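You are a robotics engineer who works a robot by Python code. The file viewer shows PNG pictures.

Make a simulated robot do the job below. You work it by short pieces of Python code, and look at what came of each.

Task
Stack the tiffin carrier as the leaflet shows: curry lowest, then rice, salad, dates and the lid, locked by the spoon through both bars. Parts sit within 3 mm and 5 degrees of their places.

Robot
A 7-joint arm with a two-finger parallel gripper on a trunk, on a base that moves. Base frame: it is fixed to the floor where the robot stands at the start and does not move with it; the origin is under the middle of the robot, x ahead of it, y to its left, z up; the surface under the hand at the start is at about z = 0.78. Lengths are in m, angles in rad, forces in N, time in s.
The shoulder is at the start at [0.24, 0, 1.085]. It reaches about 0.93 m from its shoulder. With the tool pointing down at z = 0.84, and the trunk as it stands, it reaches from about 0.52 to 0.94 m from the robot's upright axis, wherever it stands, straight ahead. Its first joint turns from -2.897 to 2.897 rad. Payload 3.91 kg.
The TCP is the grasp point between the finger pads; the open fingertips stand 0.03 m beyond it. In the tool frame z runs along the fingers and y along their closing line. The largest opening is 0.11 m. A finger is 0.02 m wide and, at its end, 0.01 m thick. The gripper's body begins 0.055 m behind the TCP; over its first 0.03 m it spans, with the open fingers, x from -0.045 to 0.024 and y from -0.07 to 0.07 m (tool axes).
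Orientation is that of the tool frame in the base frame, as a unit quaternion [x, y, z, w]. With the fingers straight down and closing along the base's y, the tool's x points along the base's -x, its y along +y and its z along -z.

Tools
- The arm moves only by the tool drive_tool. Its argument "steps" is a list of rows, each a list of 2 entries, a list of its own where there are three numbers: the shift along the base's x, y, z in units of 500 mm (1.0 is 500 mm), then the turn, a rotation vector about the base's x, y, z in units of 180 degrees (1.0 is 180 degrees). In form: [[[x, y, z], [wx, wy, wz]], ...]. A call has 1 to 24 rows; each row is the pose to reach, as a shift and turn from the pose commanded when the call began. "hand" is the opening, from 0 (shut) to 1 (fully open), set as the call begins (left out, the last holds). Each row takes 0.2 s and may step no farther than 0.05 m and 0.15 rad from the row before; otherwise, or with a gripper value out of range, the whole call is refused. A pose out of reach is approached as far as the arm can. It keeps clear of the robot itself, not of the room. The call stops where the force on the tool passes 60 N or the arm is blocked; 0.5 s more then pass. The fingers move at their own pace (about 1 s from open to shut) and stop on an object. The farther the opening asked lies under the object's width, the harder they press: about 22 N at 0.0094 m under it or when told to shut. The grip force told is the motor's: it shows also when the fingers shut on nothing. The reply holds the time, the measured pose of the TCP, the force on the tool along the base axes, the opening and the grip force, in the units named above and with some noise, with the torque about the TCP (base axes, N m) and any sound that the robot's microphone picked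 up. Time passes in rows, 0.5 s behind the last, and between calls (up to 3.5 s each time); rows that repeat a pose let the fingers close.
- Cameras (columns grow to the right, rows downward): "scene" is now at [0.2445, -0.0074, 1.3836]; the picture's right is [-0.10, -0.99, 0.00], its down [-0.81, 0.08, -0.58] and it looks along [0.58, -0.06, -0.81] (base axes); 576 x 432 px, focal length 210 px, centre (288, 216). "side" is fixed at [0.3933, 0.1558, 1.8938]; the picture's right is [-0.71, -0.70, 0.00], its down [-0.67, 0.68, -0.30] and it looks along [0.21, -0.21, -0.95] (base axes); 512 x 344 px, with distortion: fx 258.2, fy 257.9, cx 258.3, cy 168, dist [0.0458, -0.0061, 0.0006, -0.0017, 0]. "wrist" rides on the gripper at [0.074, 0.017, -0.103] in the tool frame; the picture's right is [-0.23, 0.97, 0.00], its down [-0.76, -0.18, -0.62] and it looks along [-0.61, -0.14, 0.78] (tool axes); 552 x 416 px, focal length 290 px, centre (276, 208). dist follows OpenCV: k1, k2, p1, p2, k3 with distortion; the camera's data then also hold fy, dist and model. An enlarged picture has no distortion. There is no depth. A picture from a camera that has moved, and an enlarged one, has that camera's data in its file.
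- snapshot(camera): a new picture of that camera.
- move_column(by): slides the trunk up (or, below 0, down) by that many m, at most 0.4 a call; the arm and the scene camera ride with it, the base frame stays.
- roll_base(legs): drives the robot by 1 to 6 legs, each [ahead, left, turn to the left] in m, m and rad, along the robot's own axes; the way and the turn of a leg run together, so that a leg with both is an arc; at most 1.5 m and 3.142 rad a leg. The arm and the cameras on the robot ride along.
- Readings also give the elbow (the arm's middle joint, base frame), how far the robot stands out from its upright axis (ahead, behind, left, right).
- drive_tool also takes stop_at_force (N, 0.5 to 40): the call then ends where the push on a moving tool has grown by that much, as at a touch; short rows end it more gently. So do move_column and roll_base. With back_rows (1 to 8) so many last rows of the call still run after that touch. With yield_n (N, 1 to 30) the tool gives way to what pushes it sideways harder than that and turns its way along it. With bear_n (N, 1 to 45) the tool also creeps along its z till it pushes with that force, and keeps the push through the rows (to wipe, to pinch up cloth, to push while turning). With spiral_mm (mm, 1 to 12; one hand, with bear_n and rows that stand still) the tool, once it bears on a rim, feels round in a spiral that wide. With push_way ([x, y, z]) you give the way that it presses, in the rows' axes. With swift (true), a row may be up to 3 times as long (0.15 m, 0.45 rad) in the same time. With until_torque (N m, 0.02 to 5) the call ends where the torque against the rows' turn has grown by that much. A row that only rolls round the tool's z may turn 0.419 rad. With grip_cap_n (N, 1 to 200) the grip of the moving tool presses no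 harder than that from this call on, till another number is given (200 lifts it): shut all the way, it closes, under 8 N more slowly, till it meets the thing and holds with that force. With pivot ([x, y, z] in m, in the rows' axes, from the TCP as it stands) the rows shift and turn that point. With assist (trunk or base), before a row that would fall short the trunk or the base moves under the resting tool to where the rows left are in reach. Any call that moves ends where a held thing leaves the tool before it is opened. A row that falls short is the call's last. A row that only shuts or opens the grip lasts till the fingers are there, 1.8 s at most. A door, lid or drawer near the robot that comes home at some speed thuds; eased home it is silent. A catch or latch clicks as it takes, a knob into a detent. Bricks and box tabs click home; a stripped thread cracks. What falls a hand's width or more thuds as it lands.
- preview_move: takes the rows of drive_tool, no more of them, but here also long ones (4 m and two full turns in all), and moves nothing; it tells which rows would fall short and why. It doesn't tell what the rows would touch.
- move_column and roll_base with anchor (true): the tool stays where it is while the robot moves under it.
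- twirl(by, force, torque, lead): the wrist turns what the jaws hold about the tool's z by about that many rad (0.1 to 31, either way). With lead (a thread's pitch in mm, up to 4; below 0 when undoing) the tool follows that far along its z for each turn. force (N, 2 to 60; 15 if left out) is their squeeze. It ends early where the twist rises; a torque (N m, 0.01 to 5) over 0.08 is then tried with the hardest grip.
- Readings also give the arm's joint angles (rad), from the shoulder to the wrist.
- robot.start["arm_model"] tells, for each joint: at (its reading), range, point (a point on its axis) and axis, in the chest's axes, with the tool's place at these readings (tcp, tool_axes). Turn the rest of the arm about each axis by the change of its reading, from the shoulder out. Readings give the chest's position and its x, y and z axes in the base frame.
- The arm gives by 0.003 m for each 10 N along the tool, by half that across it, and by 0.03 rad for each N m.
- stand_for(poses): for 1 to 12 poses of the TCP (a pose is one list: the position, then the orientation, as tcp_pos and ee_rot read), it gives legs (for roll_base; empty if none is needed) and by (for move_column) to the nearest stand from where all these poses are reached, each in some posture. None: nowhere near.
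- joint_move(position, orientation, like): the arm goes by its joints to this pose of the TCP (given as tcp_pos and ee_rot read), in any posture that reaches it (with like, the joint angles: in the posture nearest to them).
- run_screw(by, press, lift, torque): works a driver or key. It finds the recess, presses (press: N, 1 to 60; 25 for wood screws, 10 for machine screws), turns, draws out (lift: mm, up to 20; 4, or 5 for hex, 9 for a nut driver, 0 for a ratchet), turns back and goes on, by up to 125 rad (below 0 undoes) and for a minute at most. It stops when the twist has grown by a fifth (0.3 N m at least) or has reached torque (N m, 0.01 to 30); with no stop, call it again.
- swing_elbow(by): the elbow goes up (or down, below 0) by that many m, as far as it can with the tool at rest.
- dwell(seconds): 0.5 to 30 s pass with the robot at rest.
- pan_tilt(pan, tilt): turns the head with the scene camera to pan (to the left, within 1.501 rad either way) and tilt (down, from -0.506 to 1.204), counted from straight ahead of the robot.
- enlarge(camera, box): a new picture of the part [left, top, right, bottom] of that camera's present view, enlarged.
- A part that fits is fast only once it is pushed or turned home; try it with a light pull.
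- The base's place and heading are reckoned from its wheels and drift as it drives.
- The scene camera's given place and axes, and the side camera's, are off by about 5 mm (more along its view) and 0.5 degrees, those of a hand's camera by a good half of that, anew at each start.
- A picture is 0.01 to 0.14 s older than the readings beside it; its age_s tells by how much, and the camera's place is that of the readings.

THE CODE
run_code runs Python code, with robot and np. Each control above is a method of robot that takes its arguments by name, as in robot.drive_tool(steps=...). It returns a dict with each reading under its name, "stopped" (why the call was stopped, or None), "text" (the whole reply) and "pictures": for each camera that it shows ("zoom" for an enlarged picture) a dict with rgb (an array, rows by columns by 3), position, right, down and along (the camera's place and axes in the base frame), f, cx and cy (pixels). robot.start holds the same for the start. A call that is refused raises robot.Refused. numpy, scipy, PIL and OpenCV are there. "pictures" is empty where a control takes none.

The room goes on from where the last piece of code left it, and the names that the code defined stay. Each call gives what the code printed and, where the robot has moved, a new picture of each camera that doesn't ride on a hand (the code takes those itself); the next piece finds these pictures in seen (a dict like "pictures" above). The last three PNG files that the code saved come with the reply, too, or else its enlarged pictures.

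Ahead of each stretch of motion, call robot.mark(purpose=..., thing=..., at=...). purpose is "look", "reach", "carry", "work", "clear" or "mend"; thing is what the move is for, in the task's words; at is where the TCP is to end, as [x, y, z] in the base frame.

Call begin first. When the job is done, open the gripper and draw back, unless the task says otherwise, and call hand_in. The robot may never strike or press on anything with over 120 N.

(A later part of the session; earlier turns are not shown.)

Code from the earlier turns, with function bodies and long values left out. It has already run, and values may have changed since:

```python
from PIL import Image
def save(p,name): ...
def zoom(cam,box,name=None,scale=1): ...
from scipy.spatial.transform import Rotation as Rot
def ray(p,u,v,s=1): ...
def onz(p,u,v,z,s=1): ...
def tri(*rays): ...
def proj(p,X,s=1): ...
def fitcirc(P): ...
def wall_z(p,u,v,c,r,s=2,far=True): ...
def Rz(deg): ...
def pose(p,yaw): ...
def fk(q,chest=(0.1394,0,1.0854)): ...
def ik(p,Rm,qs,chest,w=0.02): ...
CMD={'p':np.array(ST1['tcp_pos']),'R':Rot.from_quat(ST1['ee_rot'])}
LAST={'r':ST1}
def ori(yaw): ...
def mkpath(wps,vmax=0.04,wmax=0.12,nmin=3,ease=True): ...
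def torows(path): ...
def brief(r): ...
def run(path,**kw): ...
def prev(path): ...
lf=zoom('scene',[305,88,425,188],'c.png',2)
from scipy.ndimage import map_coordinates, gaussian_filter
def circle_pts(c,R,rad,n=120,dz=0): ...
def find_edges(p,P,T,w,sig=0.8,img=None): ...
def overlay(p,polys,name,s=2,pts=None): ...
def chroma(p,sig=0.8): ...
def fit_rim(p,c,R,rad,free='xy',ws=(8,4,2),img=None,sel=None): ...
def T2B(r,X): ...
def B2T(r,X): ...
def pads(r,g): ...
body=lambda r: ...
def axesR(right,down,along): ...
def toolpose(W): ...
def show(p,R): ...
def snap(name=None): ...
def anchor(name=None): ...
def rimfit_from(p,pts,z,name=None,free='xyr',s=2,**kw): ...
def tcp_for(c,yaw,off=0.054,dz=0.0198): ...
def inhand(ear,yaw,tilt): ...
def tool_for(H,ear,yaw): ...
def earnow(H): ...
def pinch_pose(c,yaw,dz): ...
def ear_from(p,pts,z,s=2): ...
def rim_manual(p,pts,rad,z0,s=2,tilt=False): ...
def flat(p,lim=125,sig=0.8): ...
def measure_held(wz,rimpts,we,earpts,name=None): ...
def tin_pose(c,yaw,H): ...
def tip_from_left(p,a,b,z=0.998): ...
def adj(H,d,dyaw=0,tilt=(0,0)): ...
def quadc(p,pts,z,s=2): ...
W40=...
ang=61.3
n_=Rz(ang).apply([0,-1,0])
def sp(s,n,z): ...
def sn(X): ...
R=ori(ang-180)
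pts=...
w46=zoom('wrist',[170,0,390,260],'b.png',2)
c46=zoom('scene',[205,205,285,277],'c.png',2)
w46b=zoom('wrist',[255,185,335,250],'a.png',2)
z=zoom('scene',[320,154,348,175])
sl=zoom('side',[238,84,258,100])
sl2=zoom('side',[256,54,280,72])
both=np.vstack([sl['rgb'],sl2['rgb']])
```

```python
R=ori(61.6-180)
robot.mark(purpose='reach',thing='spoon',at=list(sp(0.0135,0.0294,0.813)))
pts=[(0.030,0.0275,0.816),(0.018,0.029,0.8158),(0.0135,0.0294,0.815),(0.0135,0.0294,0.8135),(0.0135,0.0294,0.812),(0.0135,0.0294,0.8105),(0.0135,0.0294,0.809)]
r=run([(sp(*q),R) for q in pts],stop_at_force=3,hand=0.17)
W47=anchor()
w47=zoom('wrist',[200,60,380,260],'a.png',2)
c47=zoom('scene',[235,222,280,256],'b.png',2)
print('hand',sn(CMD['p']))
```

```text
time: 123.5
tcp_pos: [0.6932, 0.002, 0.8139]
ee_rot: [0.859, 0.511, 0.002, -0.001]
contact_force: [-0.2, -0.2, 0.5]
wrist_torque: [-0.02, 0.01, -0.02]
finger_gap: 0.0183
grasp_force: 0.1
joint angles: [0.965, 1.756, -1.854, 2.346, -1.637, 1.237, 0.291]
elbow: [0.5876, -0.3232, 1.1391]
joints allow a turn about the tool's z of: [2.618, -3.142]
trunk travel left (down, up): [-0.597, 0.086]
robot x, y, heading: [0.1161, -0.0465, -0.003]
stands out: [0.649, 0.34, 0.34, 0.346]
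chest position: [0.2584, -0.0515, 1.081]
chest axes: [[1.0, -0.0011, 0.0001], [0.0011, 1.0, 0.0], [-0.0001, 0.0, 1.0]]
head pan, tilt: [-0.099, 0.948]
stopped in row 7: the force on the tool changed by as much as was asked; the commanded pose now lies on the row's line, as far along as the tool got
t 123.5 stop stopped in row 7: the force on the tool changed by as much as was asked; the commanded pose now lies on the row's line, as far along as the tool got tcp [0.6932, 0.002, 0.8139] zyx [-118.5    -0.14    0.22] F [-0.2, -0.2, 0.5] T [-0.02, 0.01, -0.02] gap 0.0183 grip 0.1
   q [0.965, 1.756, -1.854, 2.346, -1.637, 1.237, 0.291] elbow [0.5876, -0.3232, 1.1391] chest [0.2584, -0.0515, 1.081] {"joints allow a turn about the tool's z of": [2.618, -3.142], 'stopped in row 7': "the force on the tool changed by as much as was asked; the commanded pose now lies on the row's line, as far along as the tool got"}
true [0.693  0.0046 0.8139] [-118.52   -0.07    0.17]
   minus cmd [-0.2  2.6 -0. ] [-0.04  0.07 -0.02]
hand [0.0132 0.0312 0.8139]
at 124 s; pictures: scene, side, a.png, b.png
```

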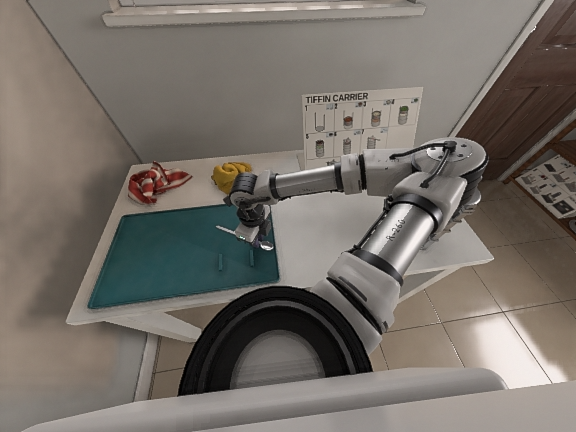

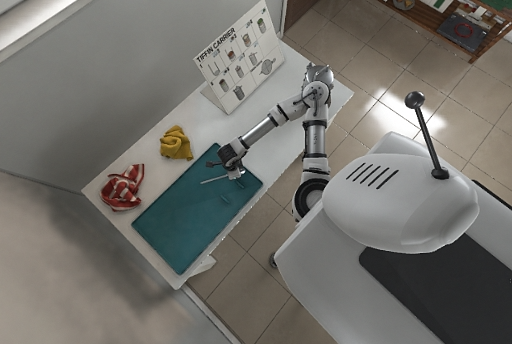

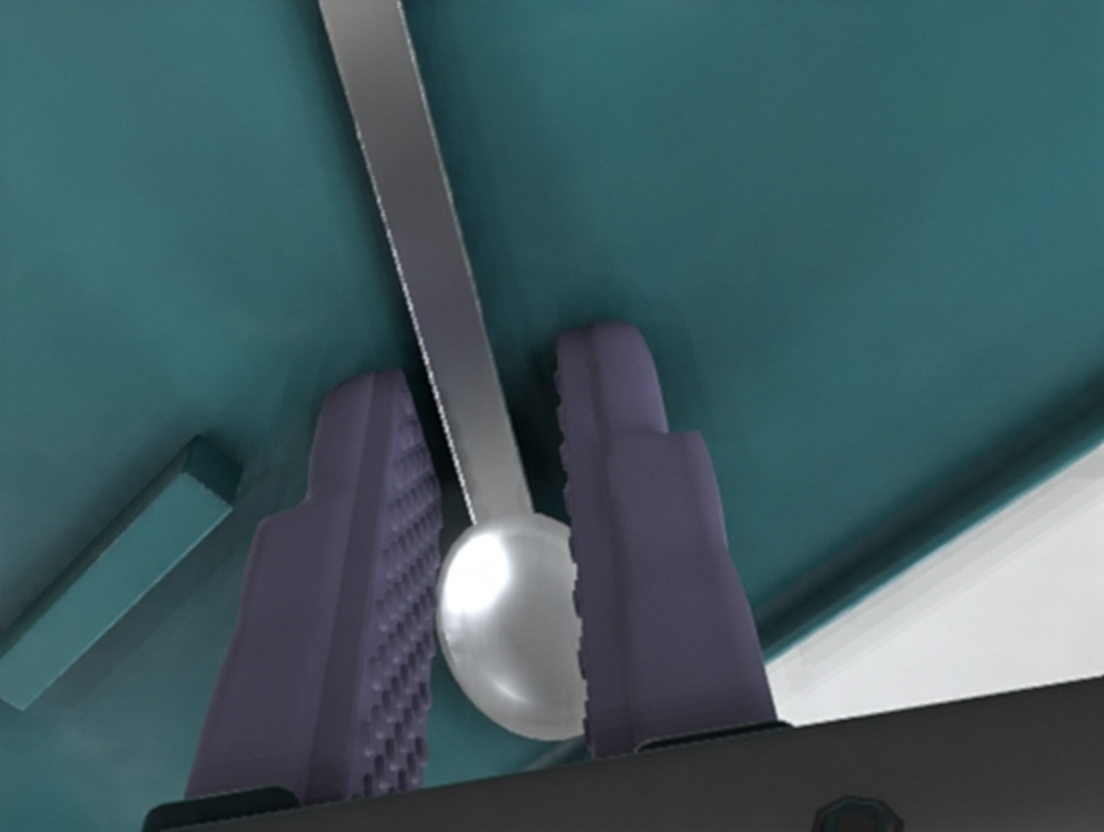

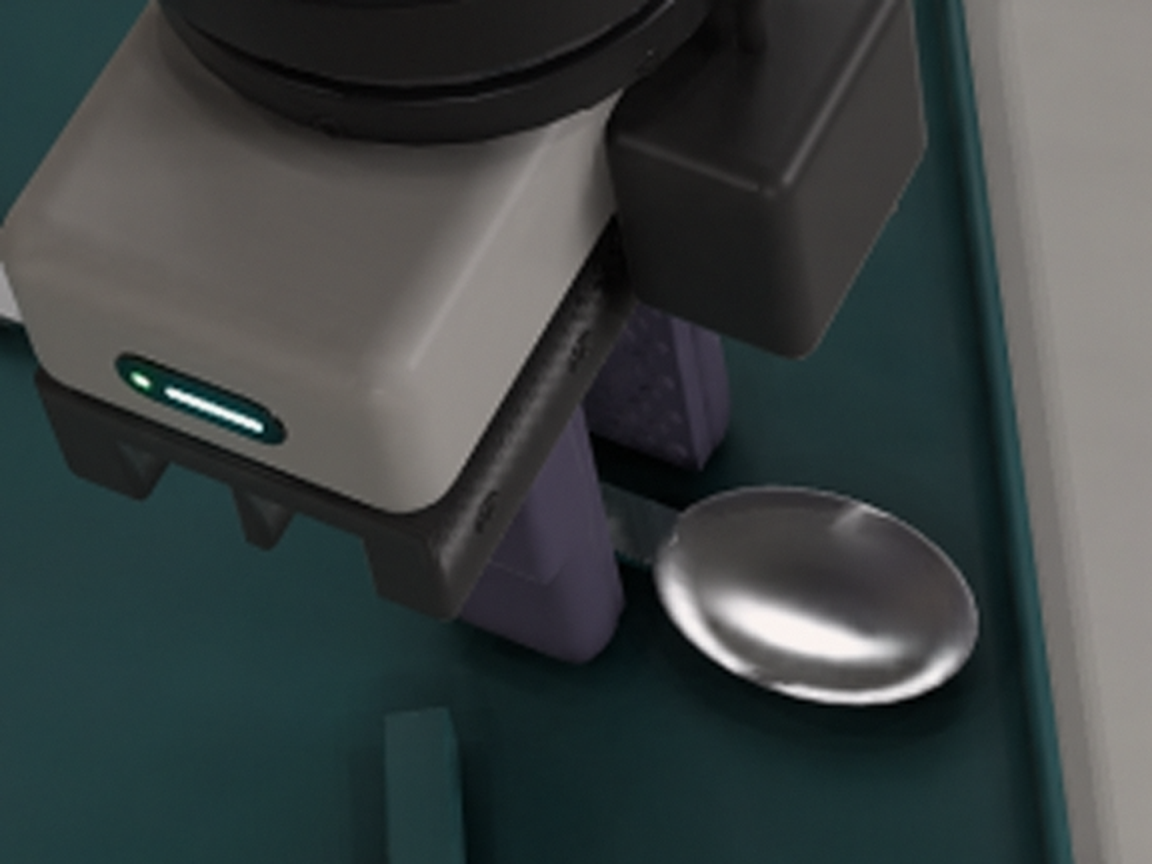

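```python
print(tri(ray(w46b,470,416,2),ray(w47,474,526,2)),tri(ray(w46b,632,386,2),ray(w47,534,513,2)))
r=run([(CMD['p']+[0,0,-0.0004]-0.0008*n_,CMD['R'])],hand=0.0)
W48=anchor(); w48=zoom('wrist',[200,60,380,260])
if 0.005<r['finger_gap']<0.010:
    robot.mark(purpose='carry',thing='spoon',at=[0.60,-0.50,1.015])
    r=run(mkpath([(CMD['p']+[0,0,0.035],CMD['R'])],vmax=0.012))
    W49=anchor()
    w49=zoom('wrist',[170,0,390,260],'a.png',2)
    c49=zoom('scene',[200,200,285,270],'b.png',2)
    s49=zoom('side',[192,155,256,200],'c.png',2)
```

```text
(array([ 0.6837, -0.0018,  0.7895]), [0.0001, 0.0001]) (array([ 0.6906, -0.0053,  0.7896]), [0.0003, 0.0003])
t 124.3 stop None tcp [0.6922, 0.0034, 0.8144] zyx [-118.5    -0.14    0.22] F [0.3, -0.1, 1.8] T [0.04, -0.01, 0.01] gap 0.0068 grip 21.7
   q [0.962, 1.754, -1.854, 2.344, -1.637, 1.237, 0.295] elbow [0.5893, -0.3234, 1.1377] chest [0.2573, -0.0509, 1.082] {"joints allow a turn about the tool's z of": [2.618, -3.142]}
true [0.6929 0.0031 0.8133] [-118.56   -0.1     0.1 ]
   minus cmd [ 0.6 -1.9 -0.2] [-0.07 -0.03 -0.04]
t 125.5 stop None tcp [0.6917, 0.0051, 0.8489] zyx [-118.5    -0.14    0.22] F [-0.1, -0.2, 0.4] T [-0.03, 0.01, -0.03] gap 0.0068 grip 22.2
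   q [0.983, 1.801, -1.761, 2.361, -1.541, 1.271, 0.278] elbow [0.5815, -0.3259, 1.158] chest [0.2575, -0.0508, 1.0819] {"joints allow a turn about the tool's z of": [2.793, -3.142]}
true [0.6921 0.0064 0.847 ] [-118.57   -0.1     0.21]
   minus cmd [-0.8  3.3 -1.3] [ 0.11  0.   -0.01]
at 126 s; pictures: scene, side, a.png, b.png, c.png
```

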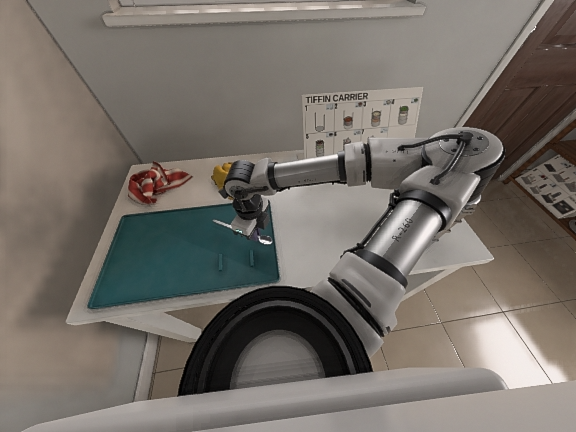

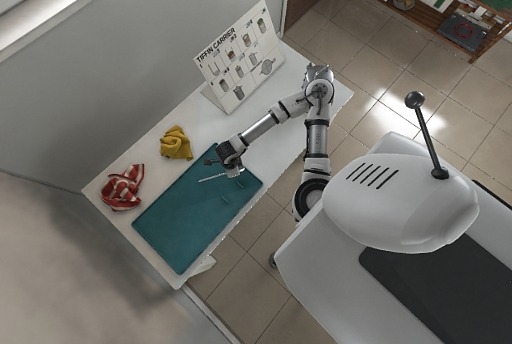

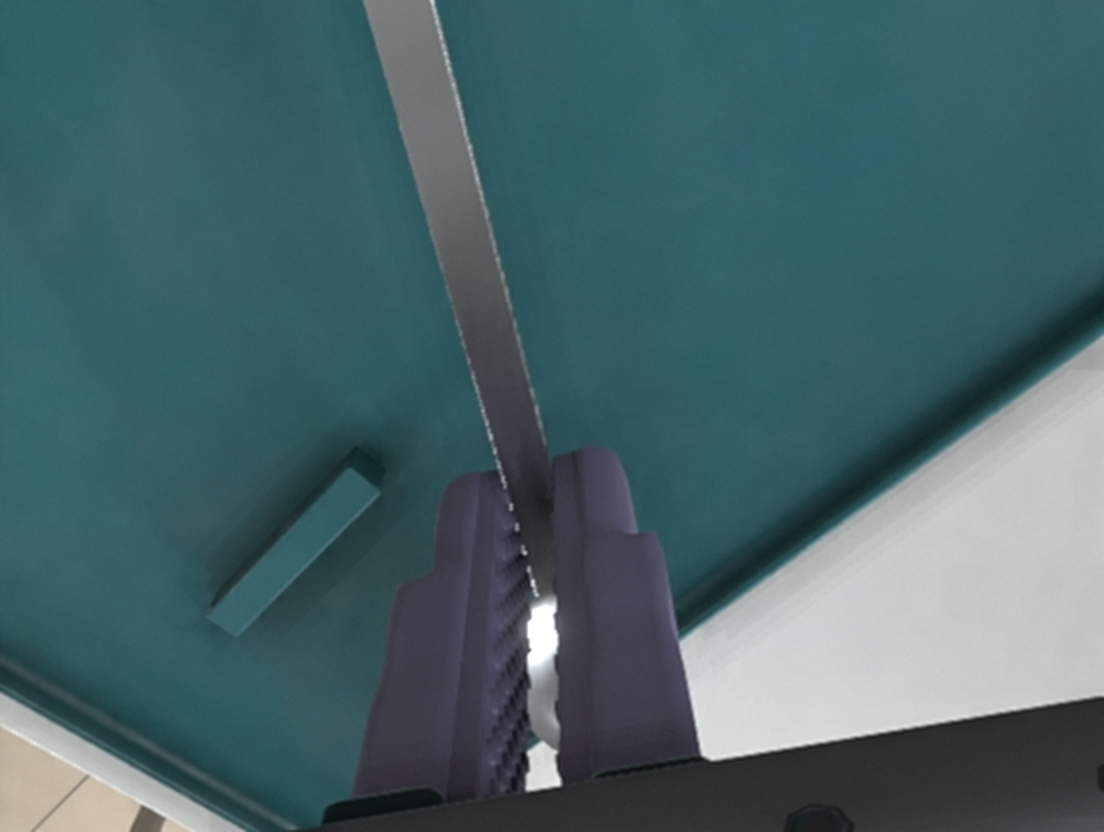

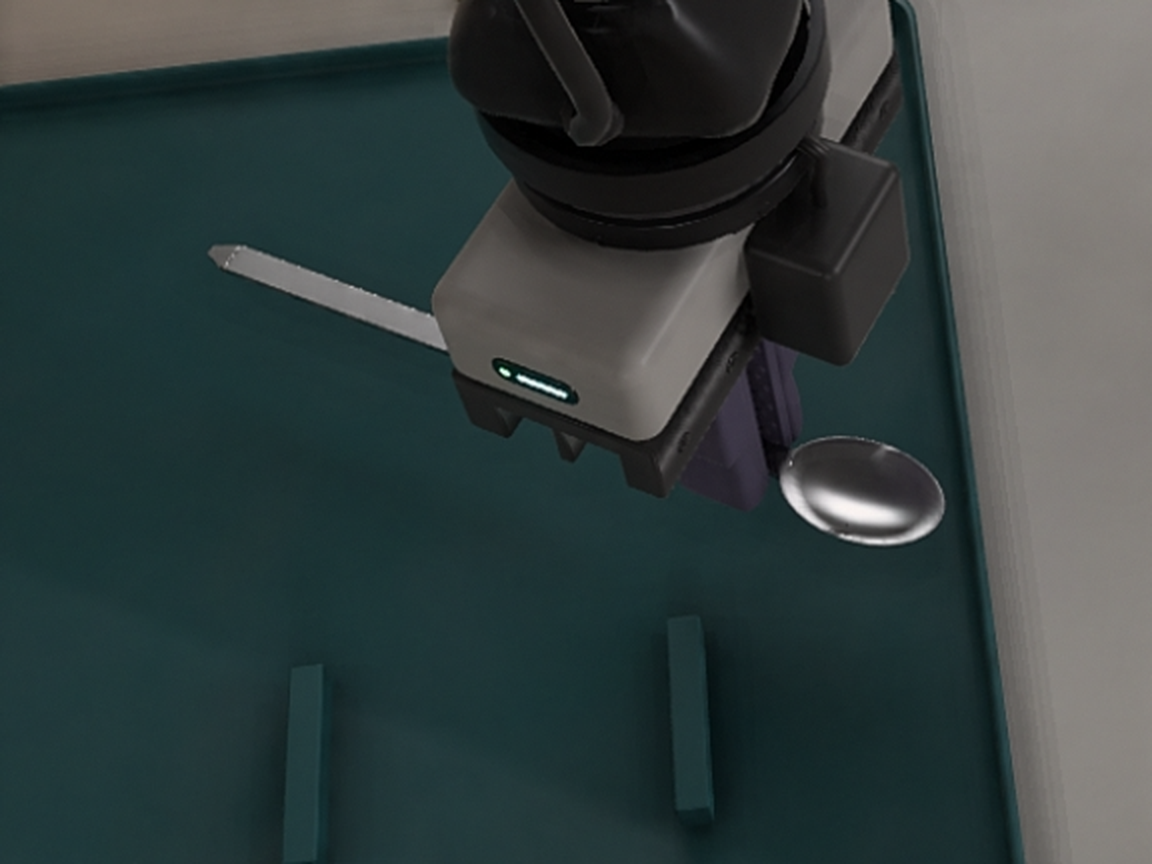

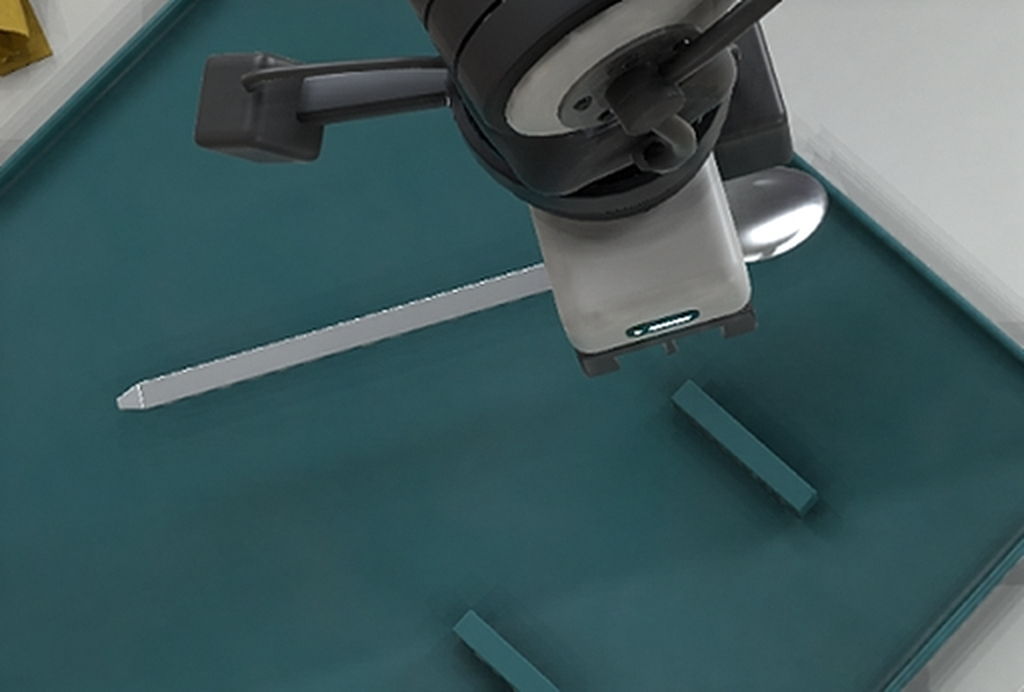

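```python
def line_edges(p,a,b,w=5,n=40,s=2):
    im=gaussian_filter(p['rgb'].astype(float),(0.7,0.7,0)); a=np.array(a)/s; b=np.array(b)/s; t=(b-a)/np.linalg.norm(b-a); nn=np.array([-t[1],t[0]])
    ch=im[...,0]/(im.sum(2)+10); out=[]
    ss=np.arange(-w,w+.01,0.25)
    for k in np.linspace(0.03,0.97,n):
        xy=a+(b-a)*k+ss[:,None]*nn; pr=map_coordinates(ch,[xy[:,1]-.5,xy[:,0]-.5],order=1,mode='nearest'); out.append(xy[np.argmax(np.abs(np.gradient(pr)))])
    out=np.array(out); k=(out-a)@t; c=np.polyfit(k,(out-a)@nn,1); L=np.linalg.norm(b-a)
    return (a+nn*c[1])*s,(b+nn*(c[1]+c[0]*L))*s
Le=line_edges(w49,(363,0),(493,455)); Re=line_edges(w49,(435,0),(547,440)); print(Le,Re)
def tool_pt(p,u,zt,s=2):
    o,d=ray(p,*u,s); Ri=CMD['R'].inv(); o=Ri.apply(o-CMD['p']); d=Ri.apply(d); return o+d*(zt-o[2])/d[2]
for i,zt in ((0,0.0257),(1,0.0245)):
    A=tool_pt(w49,Le[i],zt); B=tool_pt(w49,Re[i],zt); print(A,B,(A+B)/2,B[1]-A[1])
tipw=tri(ray(c49,209,252,2),ray(s49,118,404,2)); bw=tri(ray(c49,944,508,2),ray(s49,827,195,2)); print(tipw,bw,CMD['R'].inv().apply(tipw[0]-CMD['p']),CMD['R'].inv().apply(bw[0]-CMD['p']))
```

```text
(array([361.8878,   0.3178]), array([492.9824, 455.005 ])) (array([435.7969,  -0.2028]), array([546.9784, 440.0055]))
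[ 0.0722 -0.0038  0.0257] [0.0703 0.0044 0.0257] [0.0713 0.0003 0.0257] 0.008151883630260546
[ 0.0156 -0.0035  0.0245] [0.0161 0.0049 0.0245] [0.0158 0.0007 0.0245] 0.008364174387724488
(array([0.7645, 0.1417, 0.8281]), [0.0012, 0.0012]) (array([ 0.6705, -0.0408,  0.8252]), [0.0011, 0.0011]) [ 0.1534 -0.0011  0.0195] [-0.0519  0.0036  0.0216]
at 126 s; pictures: none, as the robot has not moved
```

```python
d=toolpose(W49)[0]-toolpose(W48)[0]; print(d)
for nm,u0,z0,u1 in [('tip',(228,259),0.7845,(209,252)),('bowl',(915,510),0.790,(944,508))]:
    X0=onz(c46,*u0,z0,2); X1=onz(c49,*u1,z0+d[2],2); print(nm,sn(X1-d)-sn(X0))
# reference tilt of the scene+side triangulation along the tray: the two rests' tops
print(tri(ray(c49,307,665,2),ray(s49,463,620,2))[0],tri(ray(c49,683,617,2),ray(s49,681,389,2))[0])
SP_R=Rz(-0.35)*Rot.from_euler('y',-1.1,degrees=True)   # spoon axis in tool (tool z is down)
SP_tip=np.array([0.155,-0.0003,0.0285]); print(SP_R.apply([1,0,0]))
SLOT=np.array([0.6189,-0.5014,0.9855]); DIR=Rz(-6.15).apply([1,0,0])
def spoon_pose(tip,yaw=-6.15,pitch=0):
    Rw=Rz(yaw)*Rot.from_euler('y',-pitch,degrees=True)*Rot.from_euler('x',180,degrees=True)
    R=Rw*SP_R.inv(); return np.array(tip)-R.apply(SP_tip),R
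tp=spoon_pose(SLOT-0.028*DIR); show(*tp)
wps=[([0.665,-0.06,0.905],ori(-126)),([0.575,-0.27,0.985],ori(-153)),([0.465,-0.43,1.014],ori(-178)),tp]
path=mkpath(wps,vmax=0.04,wmax=0.11); t=prev(path)
for p,R in path: 
    tip=p+R.apply(SP_tip); print(p.round(3),tip.round(3),round(np.hypot(tip[0]-0.684,tip[1]+0.508),3))
full=path+[(tp[0]+DIR*s,tp[1]) for s in (0.04,0.08,0.12,0.165,0.19)]
prev(full[-24:])
```

```text
[-0.0008  0.0033  0.0337]
tip [-0.0005  0.0036  0.    ]
bowl [-0.0002  0.0054  0.    ]
[0.6586 0.1149 0.8005] [0.6655 0.0251 0.7935]
[ 0.9998 -0.0061  0.0192]
[ 0.4365 -0.4811  1.011 ] [173.5   -1.09  -0.12]
16 rows: would fall short: row 11, 12, 13, 14, 15, 16 (row 11: the arm would meet the robot's body; short by 0.028 m and 0.07 rad; another posture of the arm reaches the last pose; with assist the robot looks for a place from which the rows are in reach)
[ 0.688 -0.003  0.857] [0.765 0.132 0.829] 0.645
[ 0.68  -0.023  0.876] [0.762 0.109 0.848] 0.622
[ 0.668 -0.054  0.901] [0.757 0.073 0.873] 0.585
[ 0.654 -0.087  0.92 ] [0.753 0.032 0.891] 0.544
[ 0.64  -0.123  0.937] [ 0.748 -0.012  0.908] 0.5
[ 0.625 -0.161  0.952] [ 0.742 -0.059  0.923] 0.453
[ 0.609 -0.198  0.965] [ 0.734 -0.107  0.936] 0.404
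[ 0.592 -0.236  0.976] [ 0.724 -0.155  0.948] 0.356
[ 0.574 -0.272  0.985] [ 0.712 -0.202  0.957] 0.307
[ 0.553 -0.307  0.994] [ 0.697 -0.25   0.966] 0.258
[ 0.529 -0.341  1.002] [ 0.677 -0.298  0.974] 0.211
[ 0.503 -0.374  1.009] [ 0.656 -0.345  0.981] 0.165
[ 0.479 -0.409  1.013] [ 0.633 -0.394  0.985] 0.125
[ 0.457 -0.444  1.014] [ 0.612 -0.445  0.986] 0.096
[ 0.443 -0.469  1.012] [ 0.598 -0.48   0.986] 0.09
[ 0.437 -0.481  1.011] [ 0.591 -0.498  0.985] 0.093
21 rows: would fall short: row 11, 12, 13, 14, 15, 16, 17, 18, 19 (row 11: the arm would meet the robot's body; short by 0.028 m and 0.07 rad; another posture of the arm reaches the last pose; with assist the robot looks for a place from which the rows are in reach)
at 126 s; pictures: scene, side
```

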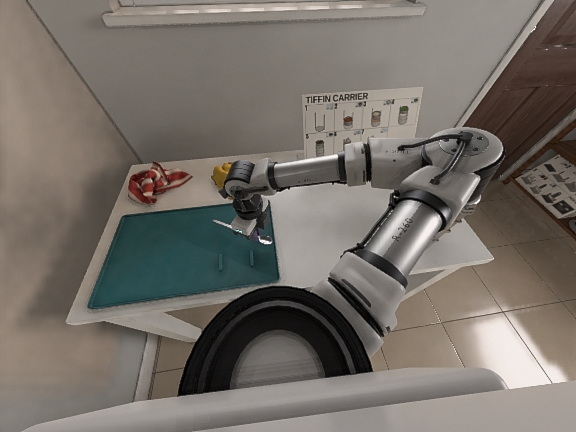

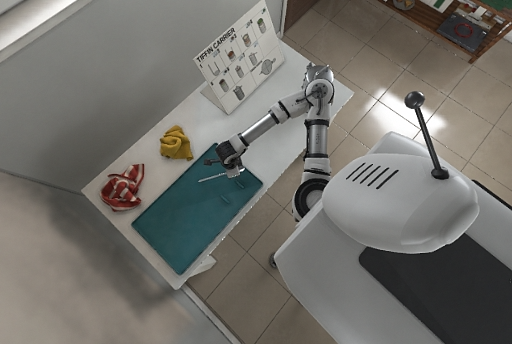

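```python
ps=[list(tp[0]+DIR*s)+list(tp[1].as_quat()) for s in (0,0.08,0.17)]
print(robot.stand_for(poses=ps)['text'])
qs=np.array(LAST['r']['joint angles'])
for back in (0.12,0.15,0.18,0.21):
    ch=np.array([0.2575-back,-0.0508,1.082])
    out=[]
    for s in (0,0.17):
        q,e_=ik(tp[0]+DIR*s,tp[1].as_matrix(),np.array([1.8,1.75,-1.45,1.6,-1.4,1.7,-0.3]),ch); out.append((q.round(2),fk(q,ch)[2][3].round(2)))
    print(back,out)
Image.fromarray(robot.snapshot(camera='side')['pictures']['side']['rgb']).resize((1024,688),Image.LANCZOS).save('a.png')
for u in [(0,370),(215,545)]: print('cabinet foot',onz(W40,u[0]/2,u[1]/2,0.0))
```

```text
legs: []
by: 0.0
0.12 [(array([ 2.09,  1.75, -1.36,  1.85, -1.33,  1.7 , -0.09]), array([ 0.09, -0.37,  1.15])), (array([ 1.61,  1.78, -1.46,  1.42, -1.38,  1.69, -0.06]), array([ 0.26, -0.4 ,  1.16]))]
0.15 [(array([ 2.01,  1.76, -1.38,  1.8 , -1.34,  1.69, -0.06]), array([ 0.09, -0.38,  1.16])), (array([ 1.53,  1.78, -1.47,  1.32, -1.39,  1.69, -0.07]), array([ 0.26, -0.4 ,  1.16]))]
0.18 [(array([ 1.93,  1.77, -1.39,  1.74, -1.34,  1.69, -0.04]), array([ 0.09, -0.39,  1.16])), (array([ 1.43,  1.77, -1.49,  1.21, -1.41,  1.7 , -0.08]), array([ 0.26, -0.39,  1.16]))]
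0.21 [(array([ 1.85,  1.78, -1.41,  1.68, -1.35,  1.68, -0.02]), array([ 0.08, -0.4 ,  1.16])), (array([ 1.34,  1.77, -1.5 ,  1.09, -1.42,  1.71, -0.11]), array([ 0.26, -0.39,  1.16]))]
cabinet foot [-0.8398 -0.7484  0.    ]
cabinet foot [-0.7844 -1.4717  0.    ]
at 126 s; pictures: scene, side, a.png
```

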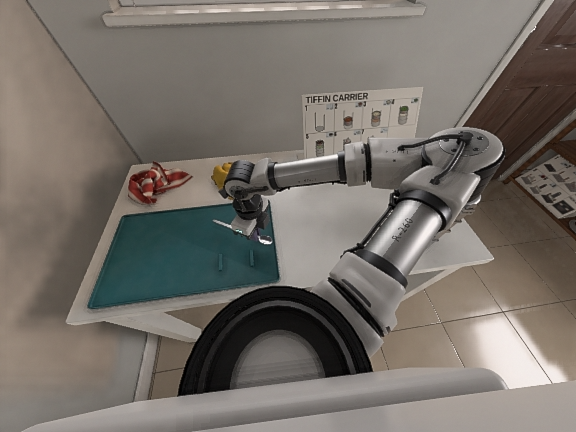

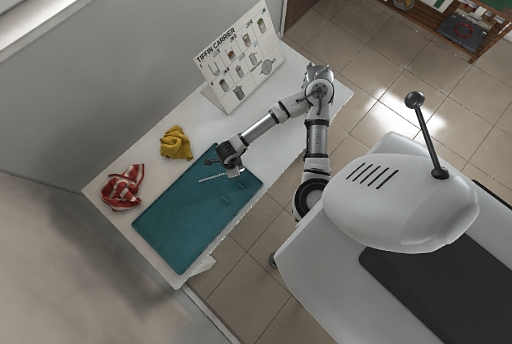

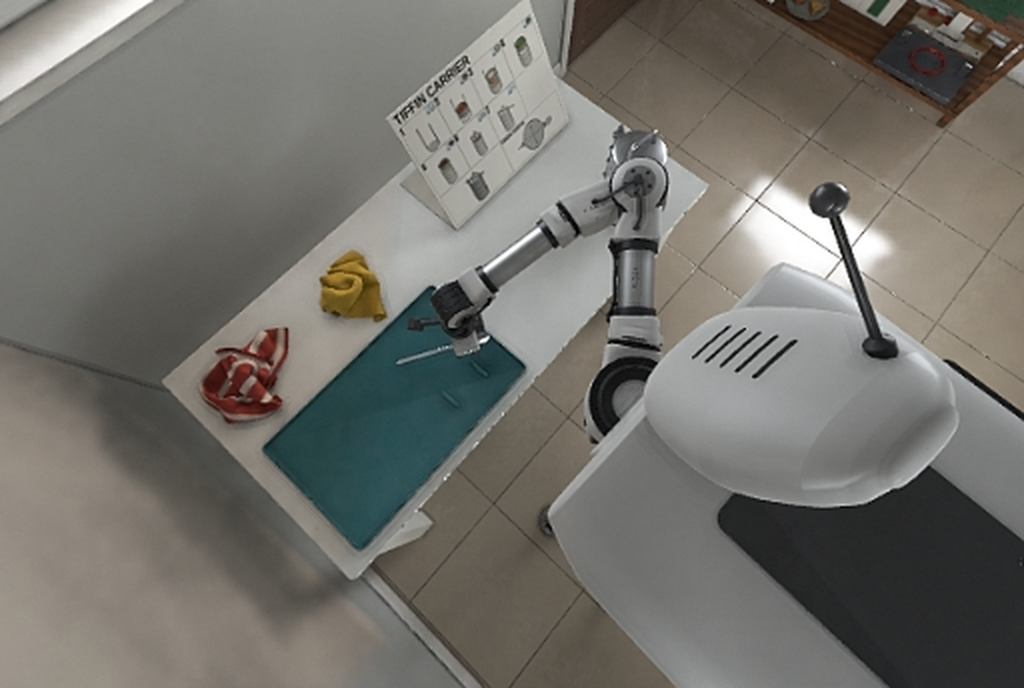

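```python
robot.mark(purpose='carry',thing='spoon',at=[0.60,-0.50,1.011])
r=robot.roll_base(legs=[[-0.18,0,0]]); LAST['r']=r; brief(r); print(r['robot x, y, heading'])
CMD['p']=np.array(r['tcp_pos']); CMD['R']=Rot.from_quat(r['ee_rot'])
W50=anchor()
w50=zoom('wrist',[170,0,390,260]); print(line_edges(w50,(363,0),(493,455)),line_edges(w50,(435,0),(547,440)))
S50=robot.snapshot(camera='scene')['pictures']['scene']; print(proj(S50,[SLOT,SLOT+0.1314*DIR]))
wps=[([0.505,-0.08,0.915],ori(-128)),([0.475,-0.27,0.985],ori(-155)),([0.445,-0.43,1.012],ori(-179)),tp]
path=mkpath(wps,vmax=0.04,wmax=0.11); t=prev(path)
full=path+[(tp[0]+DIR*s,tp[1]) for s in (0.04,0.08,0.12,0.165,0.19)]
prev(full[-24:])
```

```text
t 127.5 stop None tcp [0.5117, 0.0023, 0.8479] zyx [-118.66   -0.1     0.06] F [0.0, -1.0, -1.0] T [0.0, 0.01, 0.02] gap 0.0068 grip 22.0
   q [0.983, 1.801, -1.761, 2.36, -1.539, 1.271, 0.276] elbow [0.3974, -0.3287, 1.1578] chest [0.0761, -0.0515, 1.0808] {}
[-0.0663, -0.0473, -0.008]
true [0.51   0.0035 0.8477] [-118.71   -0.11    0.16]
   minus cmd [-1.7  1.2 -0.2] [ 0.1  -0.01 -0.05]
(array([363.2815,  -0.0804]), array([497.9107, 453.5969])) (array([432.882 ,   0.5391]), array([543.1338, 440.9841]))
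[[426.3535 159.5119]
 [410.8934 132.7358]]
14 rows: every row is in reach
19 rows: every row is in reach
at 127 s; pictures: scene, side, 361_zoom.png
```

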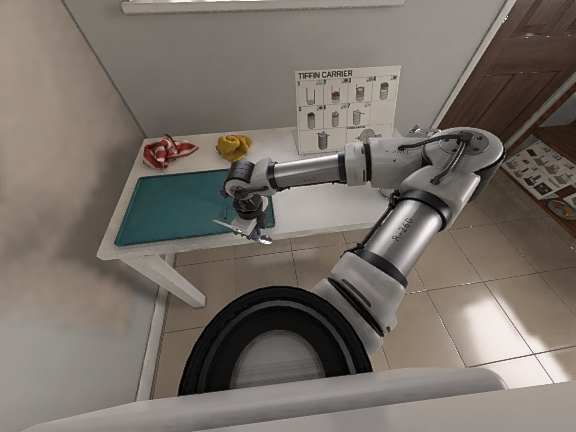

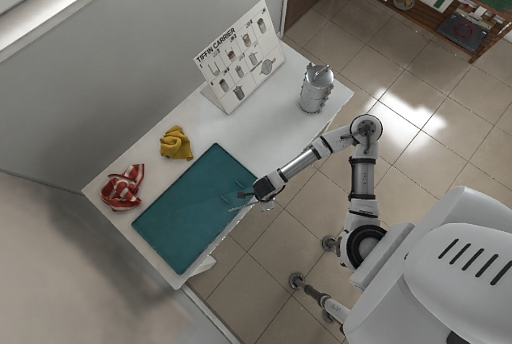

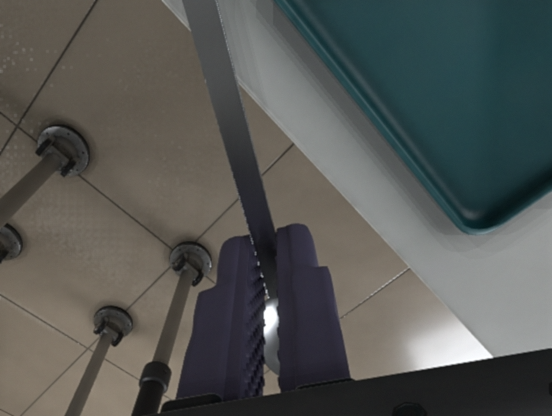

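```python
r=run(path)
W51=anchor()
w51=zoom('wrist',[170,0,390,260])
S=robot.snapshot(camera='scene')['pictures']['scene']; D=robot.snapshot(camera='side')['pictures']['side']
print(proj(S,[SLOT,SLOT+0.1314*DIR,CMD['p']+[0,0,-0.025]]),proj(D,[SLOT,SLOT+0.1314*DIR,CMD['p']+[0,0,-0.025]]))
c51=zoom('scene',[395,120,495,225],'a.png',2)
s51=zoom('side',[298,55,372,130],'b.png',2)
```

```text
t 130.6 stop None tcp [0.4343, -0.4804, 1.0135] zyx [173.57  -0.9   -0.28] F [-0.3, 0.2, -1.2] T [0.0, 0.01, 0.02] gap 0.0068 grip 22.2
   q [1.937, 1.857, -1.457, 1.745, -1.271, 1.613, -0.059] elbow [0.0848, -0.3851, 1.1878] chest [0.0751, -0.0509, 1.0813] {"joints allow a turn about the tool's z of": [0.873, -2.967]}
true [ 0.4344 -0.4785  1.0146] [173.62  -0.88  -0.16]
   minus cmd [-2.1  2.6  3.6] [-0.05  0.21  0.12]
[[426.1482 159.5413]
 [410.7221 132.8056]
 [456.011  210.479 ]] [[332.5307  87.1307]
 [310.564   66.0102]
 [365.8837 118.9344]]
at 131 s; pictures: scene, side, a.png, b.png
```

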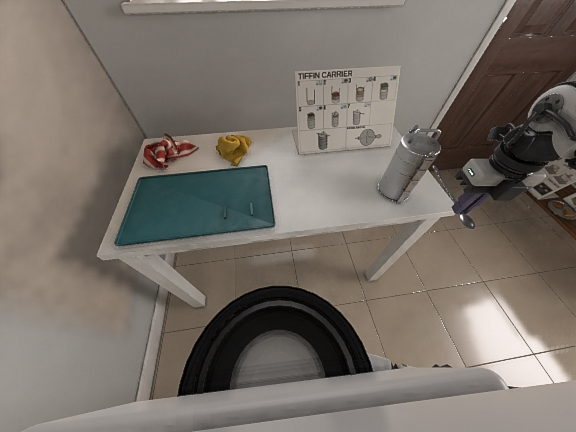

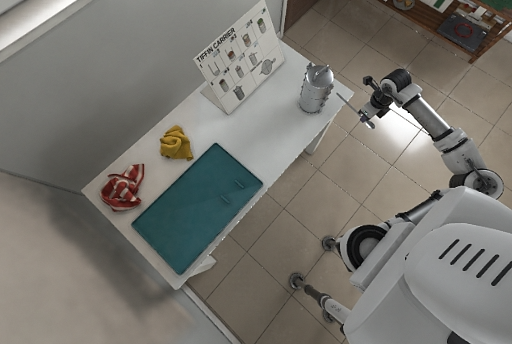

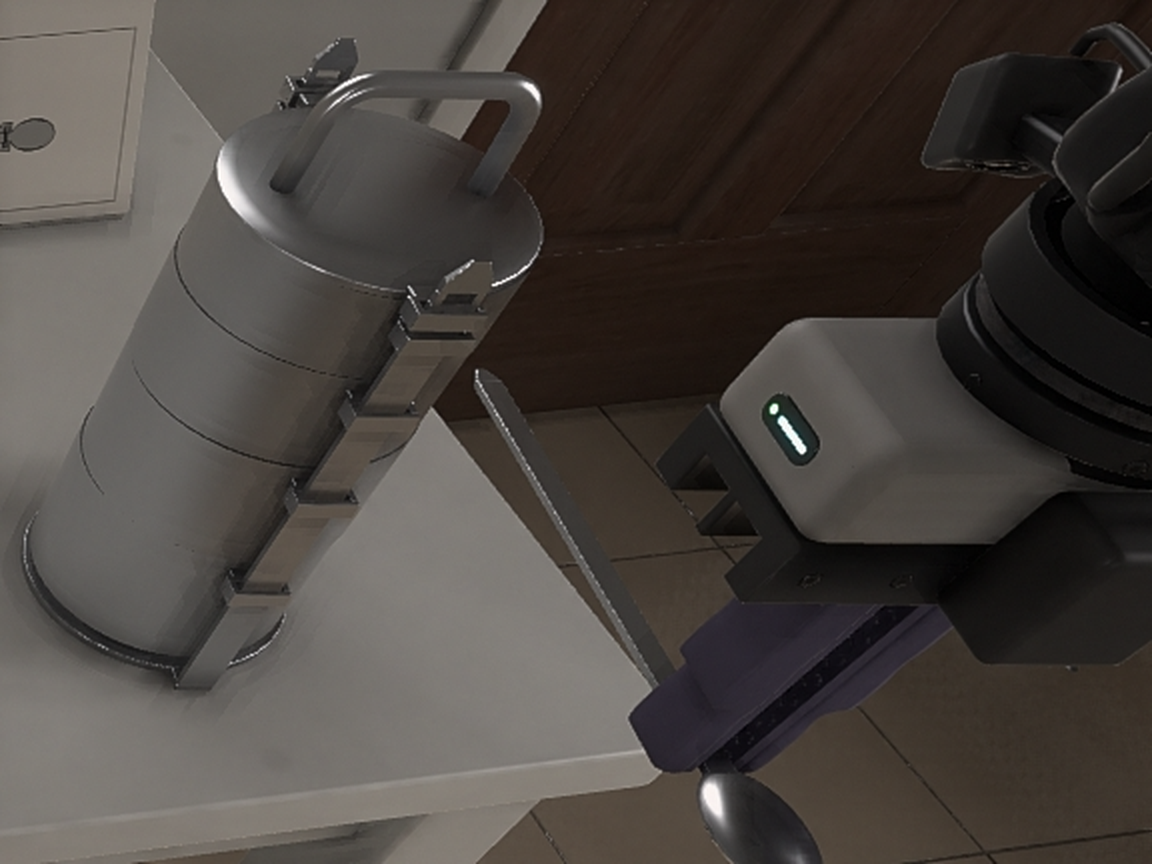

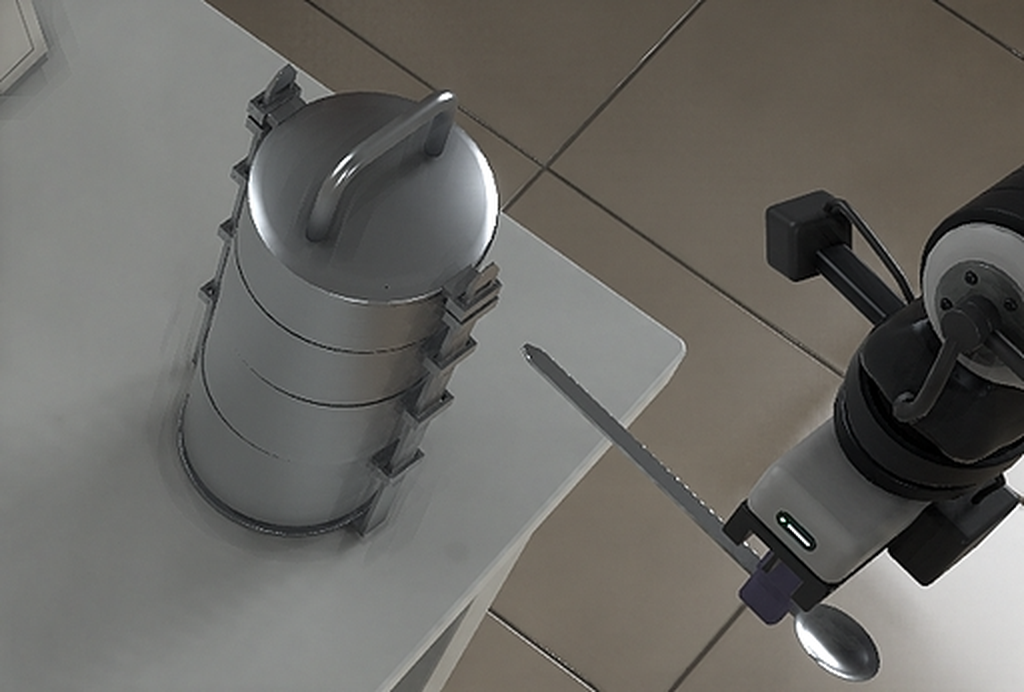

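```python
c51a=zoom('scene',[402,122,462,176],'a.png',2)
s51a=zoom('side',[302,58,352,102],'b.png',2)
c51b=zoom('scene',[425,160,485,232],'c.png',2)
s51b=zoom('side',[330,88,380,132])
```

```text
at 131 s; pictures: a.png, b.png, c.png
```

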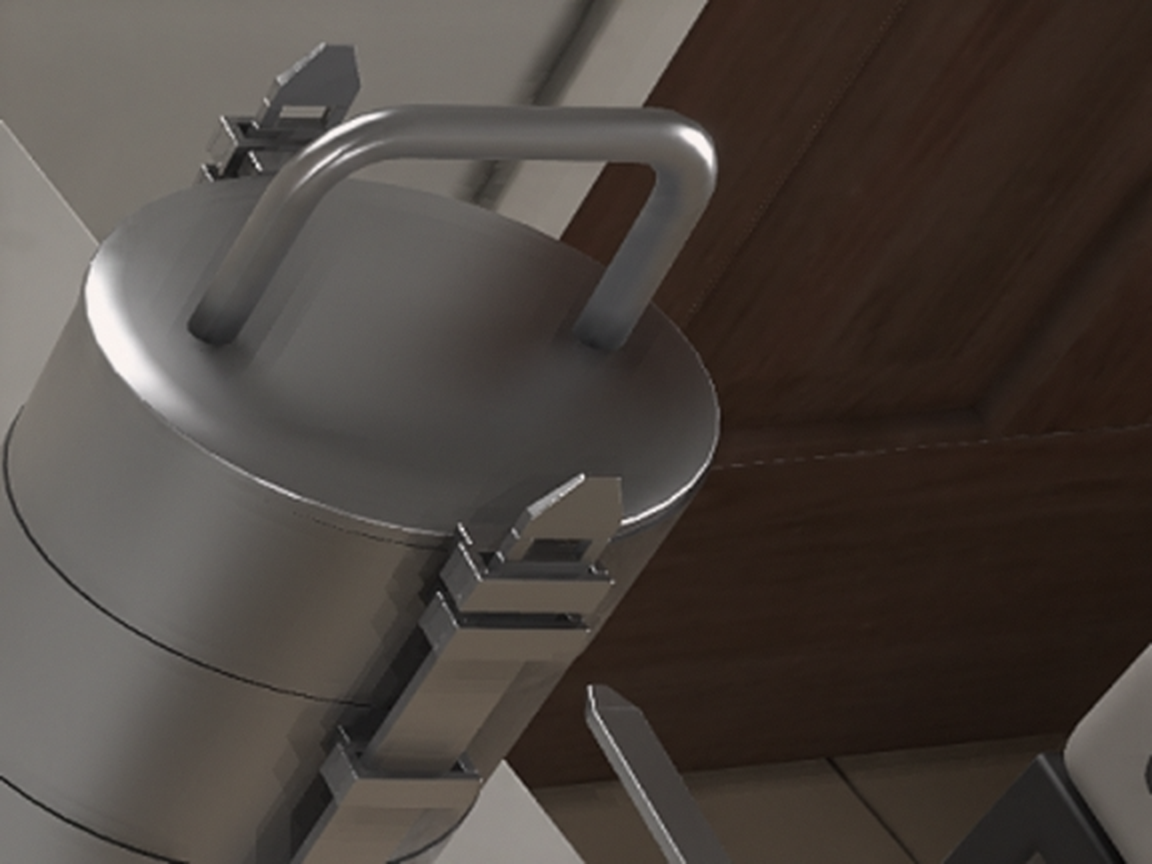

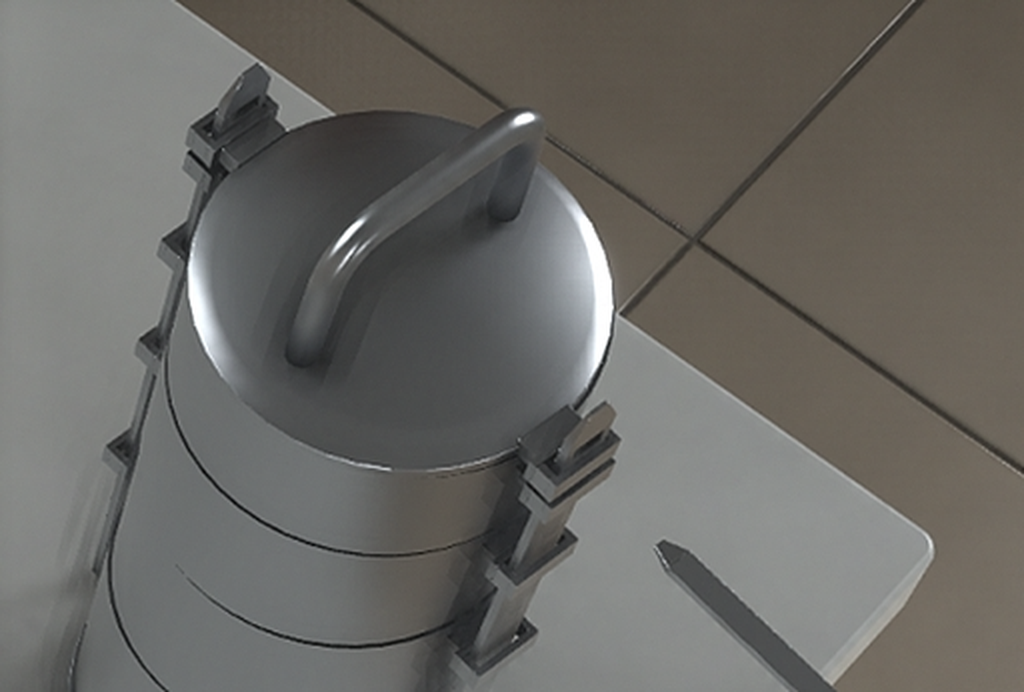

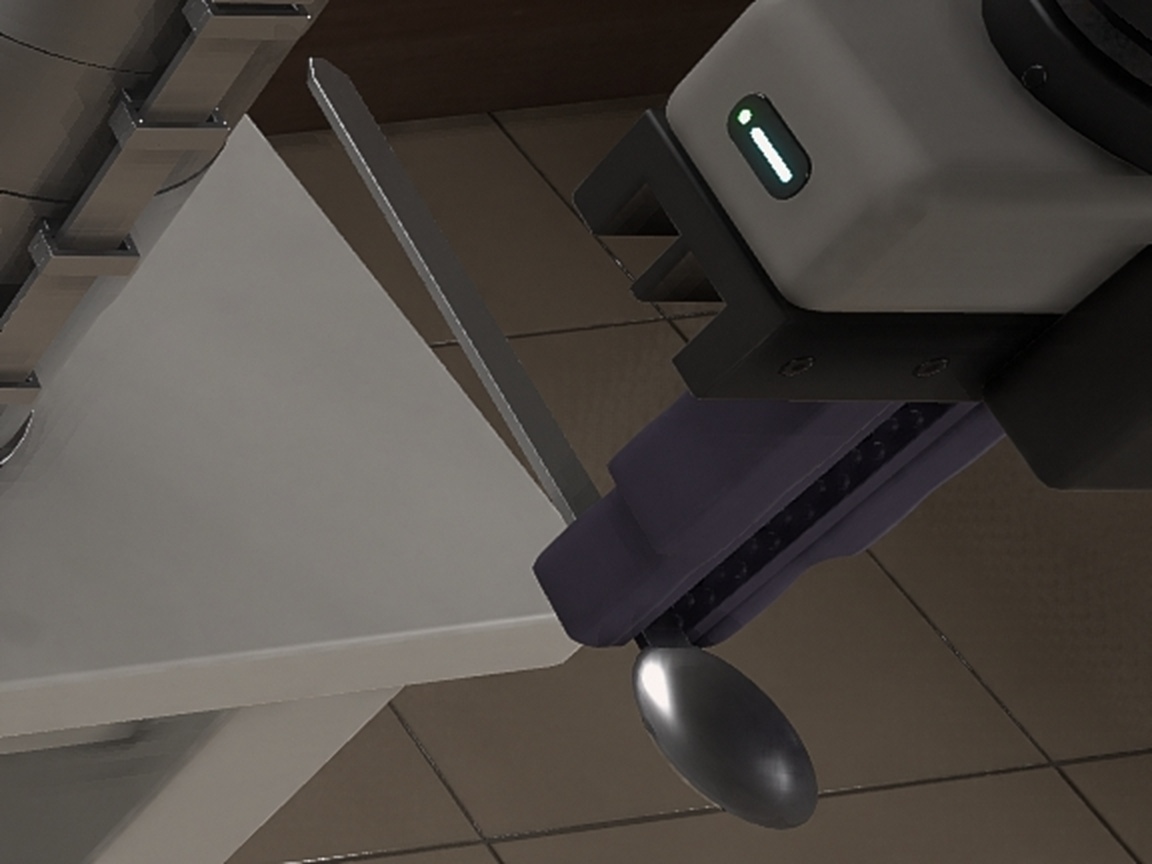

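```python
from PIL import ImageDraw
def crops(items,name,half=32,k=8,cols=3,gain=1.6):
    """items: (pic,(u,v) in 2x px,label); tiles show +-half 1x px magnified k, ticks labelled in 2x px"""
    T=2*half*k//1; T=2*half*k; rows=(len(items)+cols-1)//cols
    out=Image.new('RGB',(T*cols,T*rows))
    for i,(p,uv,lab) in enumerate(items):
        u0=int(round(uv[0]/2))-half; v0=int(round(uv[1]/2))-half
        a=np.clip(p['rgb'].astype(float)*gain,0,255).astype(np.uint8)
        t=Image.fromarray(a).crop((u0,v0,u0+2*half,v0+2*half)).resize((T,T),Image.BICUBIC); d=ImageDraw.Draw(t)
        for u in range((u0*2//10+1)*10,(u0+2*half)*2,10):
            x=(u/2-u0)*k; d.line([(x,0),(x,8)],fill=(255,255,0)); 
            if u%20==0: d.text((x-9,9),str(u),fill=(255,255,0))
        for v in range((v0*2//10+1)*10,(v0+2*half)*2,10):
            y=(v/2-v0)*k; d.line([(0,y),(8,y)],fill=(255,255,0))
            if v%20==0: d.text((10,y-5),str(v),fill=(255,255,0))
        x=(uv[0]/2-u0)*k; y=(uv[1]/2-v0)*k; d.line([(x-5,y),(x+5,y)],fill=(255,0,0)); d.line([(x,y-5),(x,y+5)],fill=(255,0,0)); d.text((T-110,T-14),lab,fill=(0,255,0))
        out.paste(t,((i%cols)*T,(i//cols)*T))
    out.save(name)
crops([(c51a,(556,550),'c near slot'),(c51a,(302,116),'c far slot'),(c51a,(620,709),'c shoulder'),(s51a,(590,443),'s near slot'),(s51a,(242,108),'s far slot'),(s51a,(678.5,561),'s shoulder')],'a.png',half=24,k=8)
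Image.fromarray(s51b['rgb']).resize((1024,692),Image.LANCZOS).save('b.png')
```

```text
at 131 s; pictures: a.png, b.png
```

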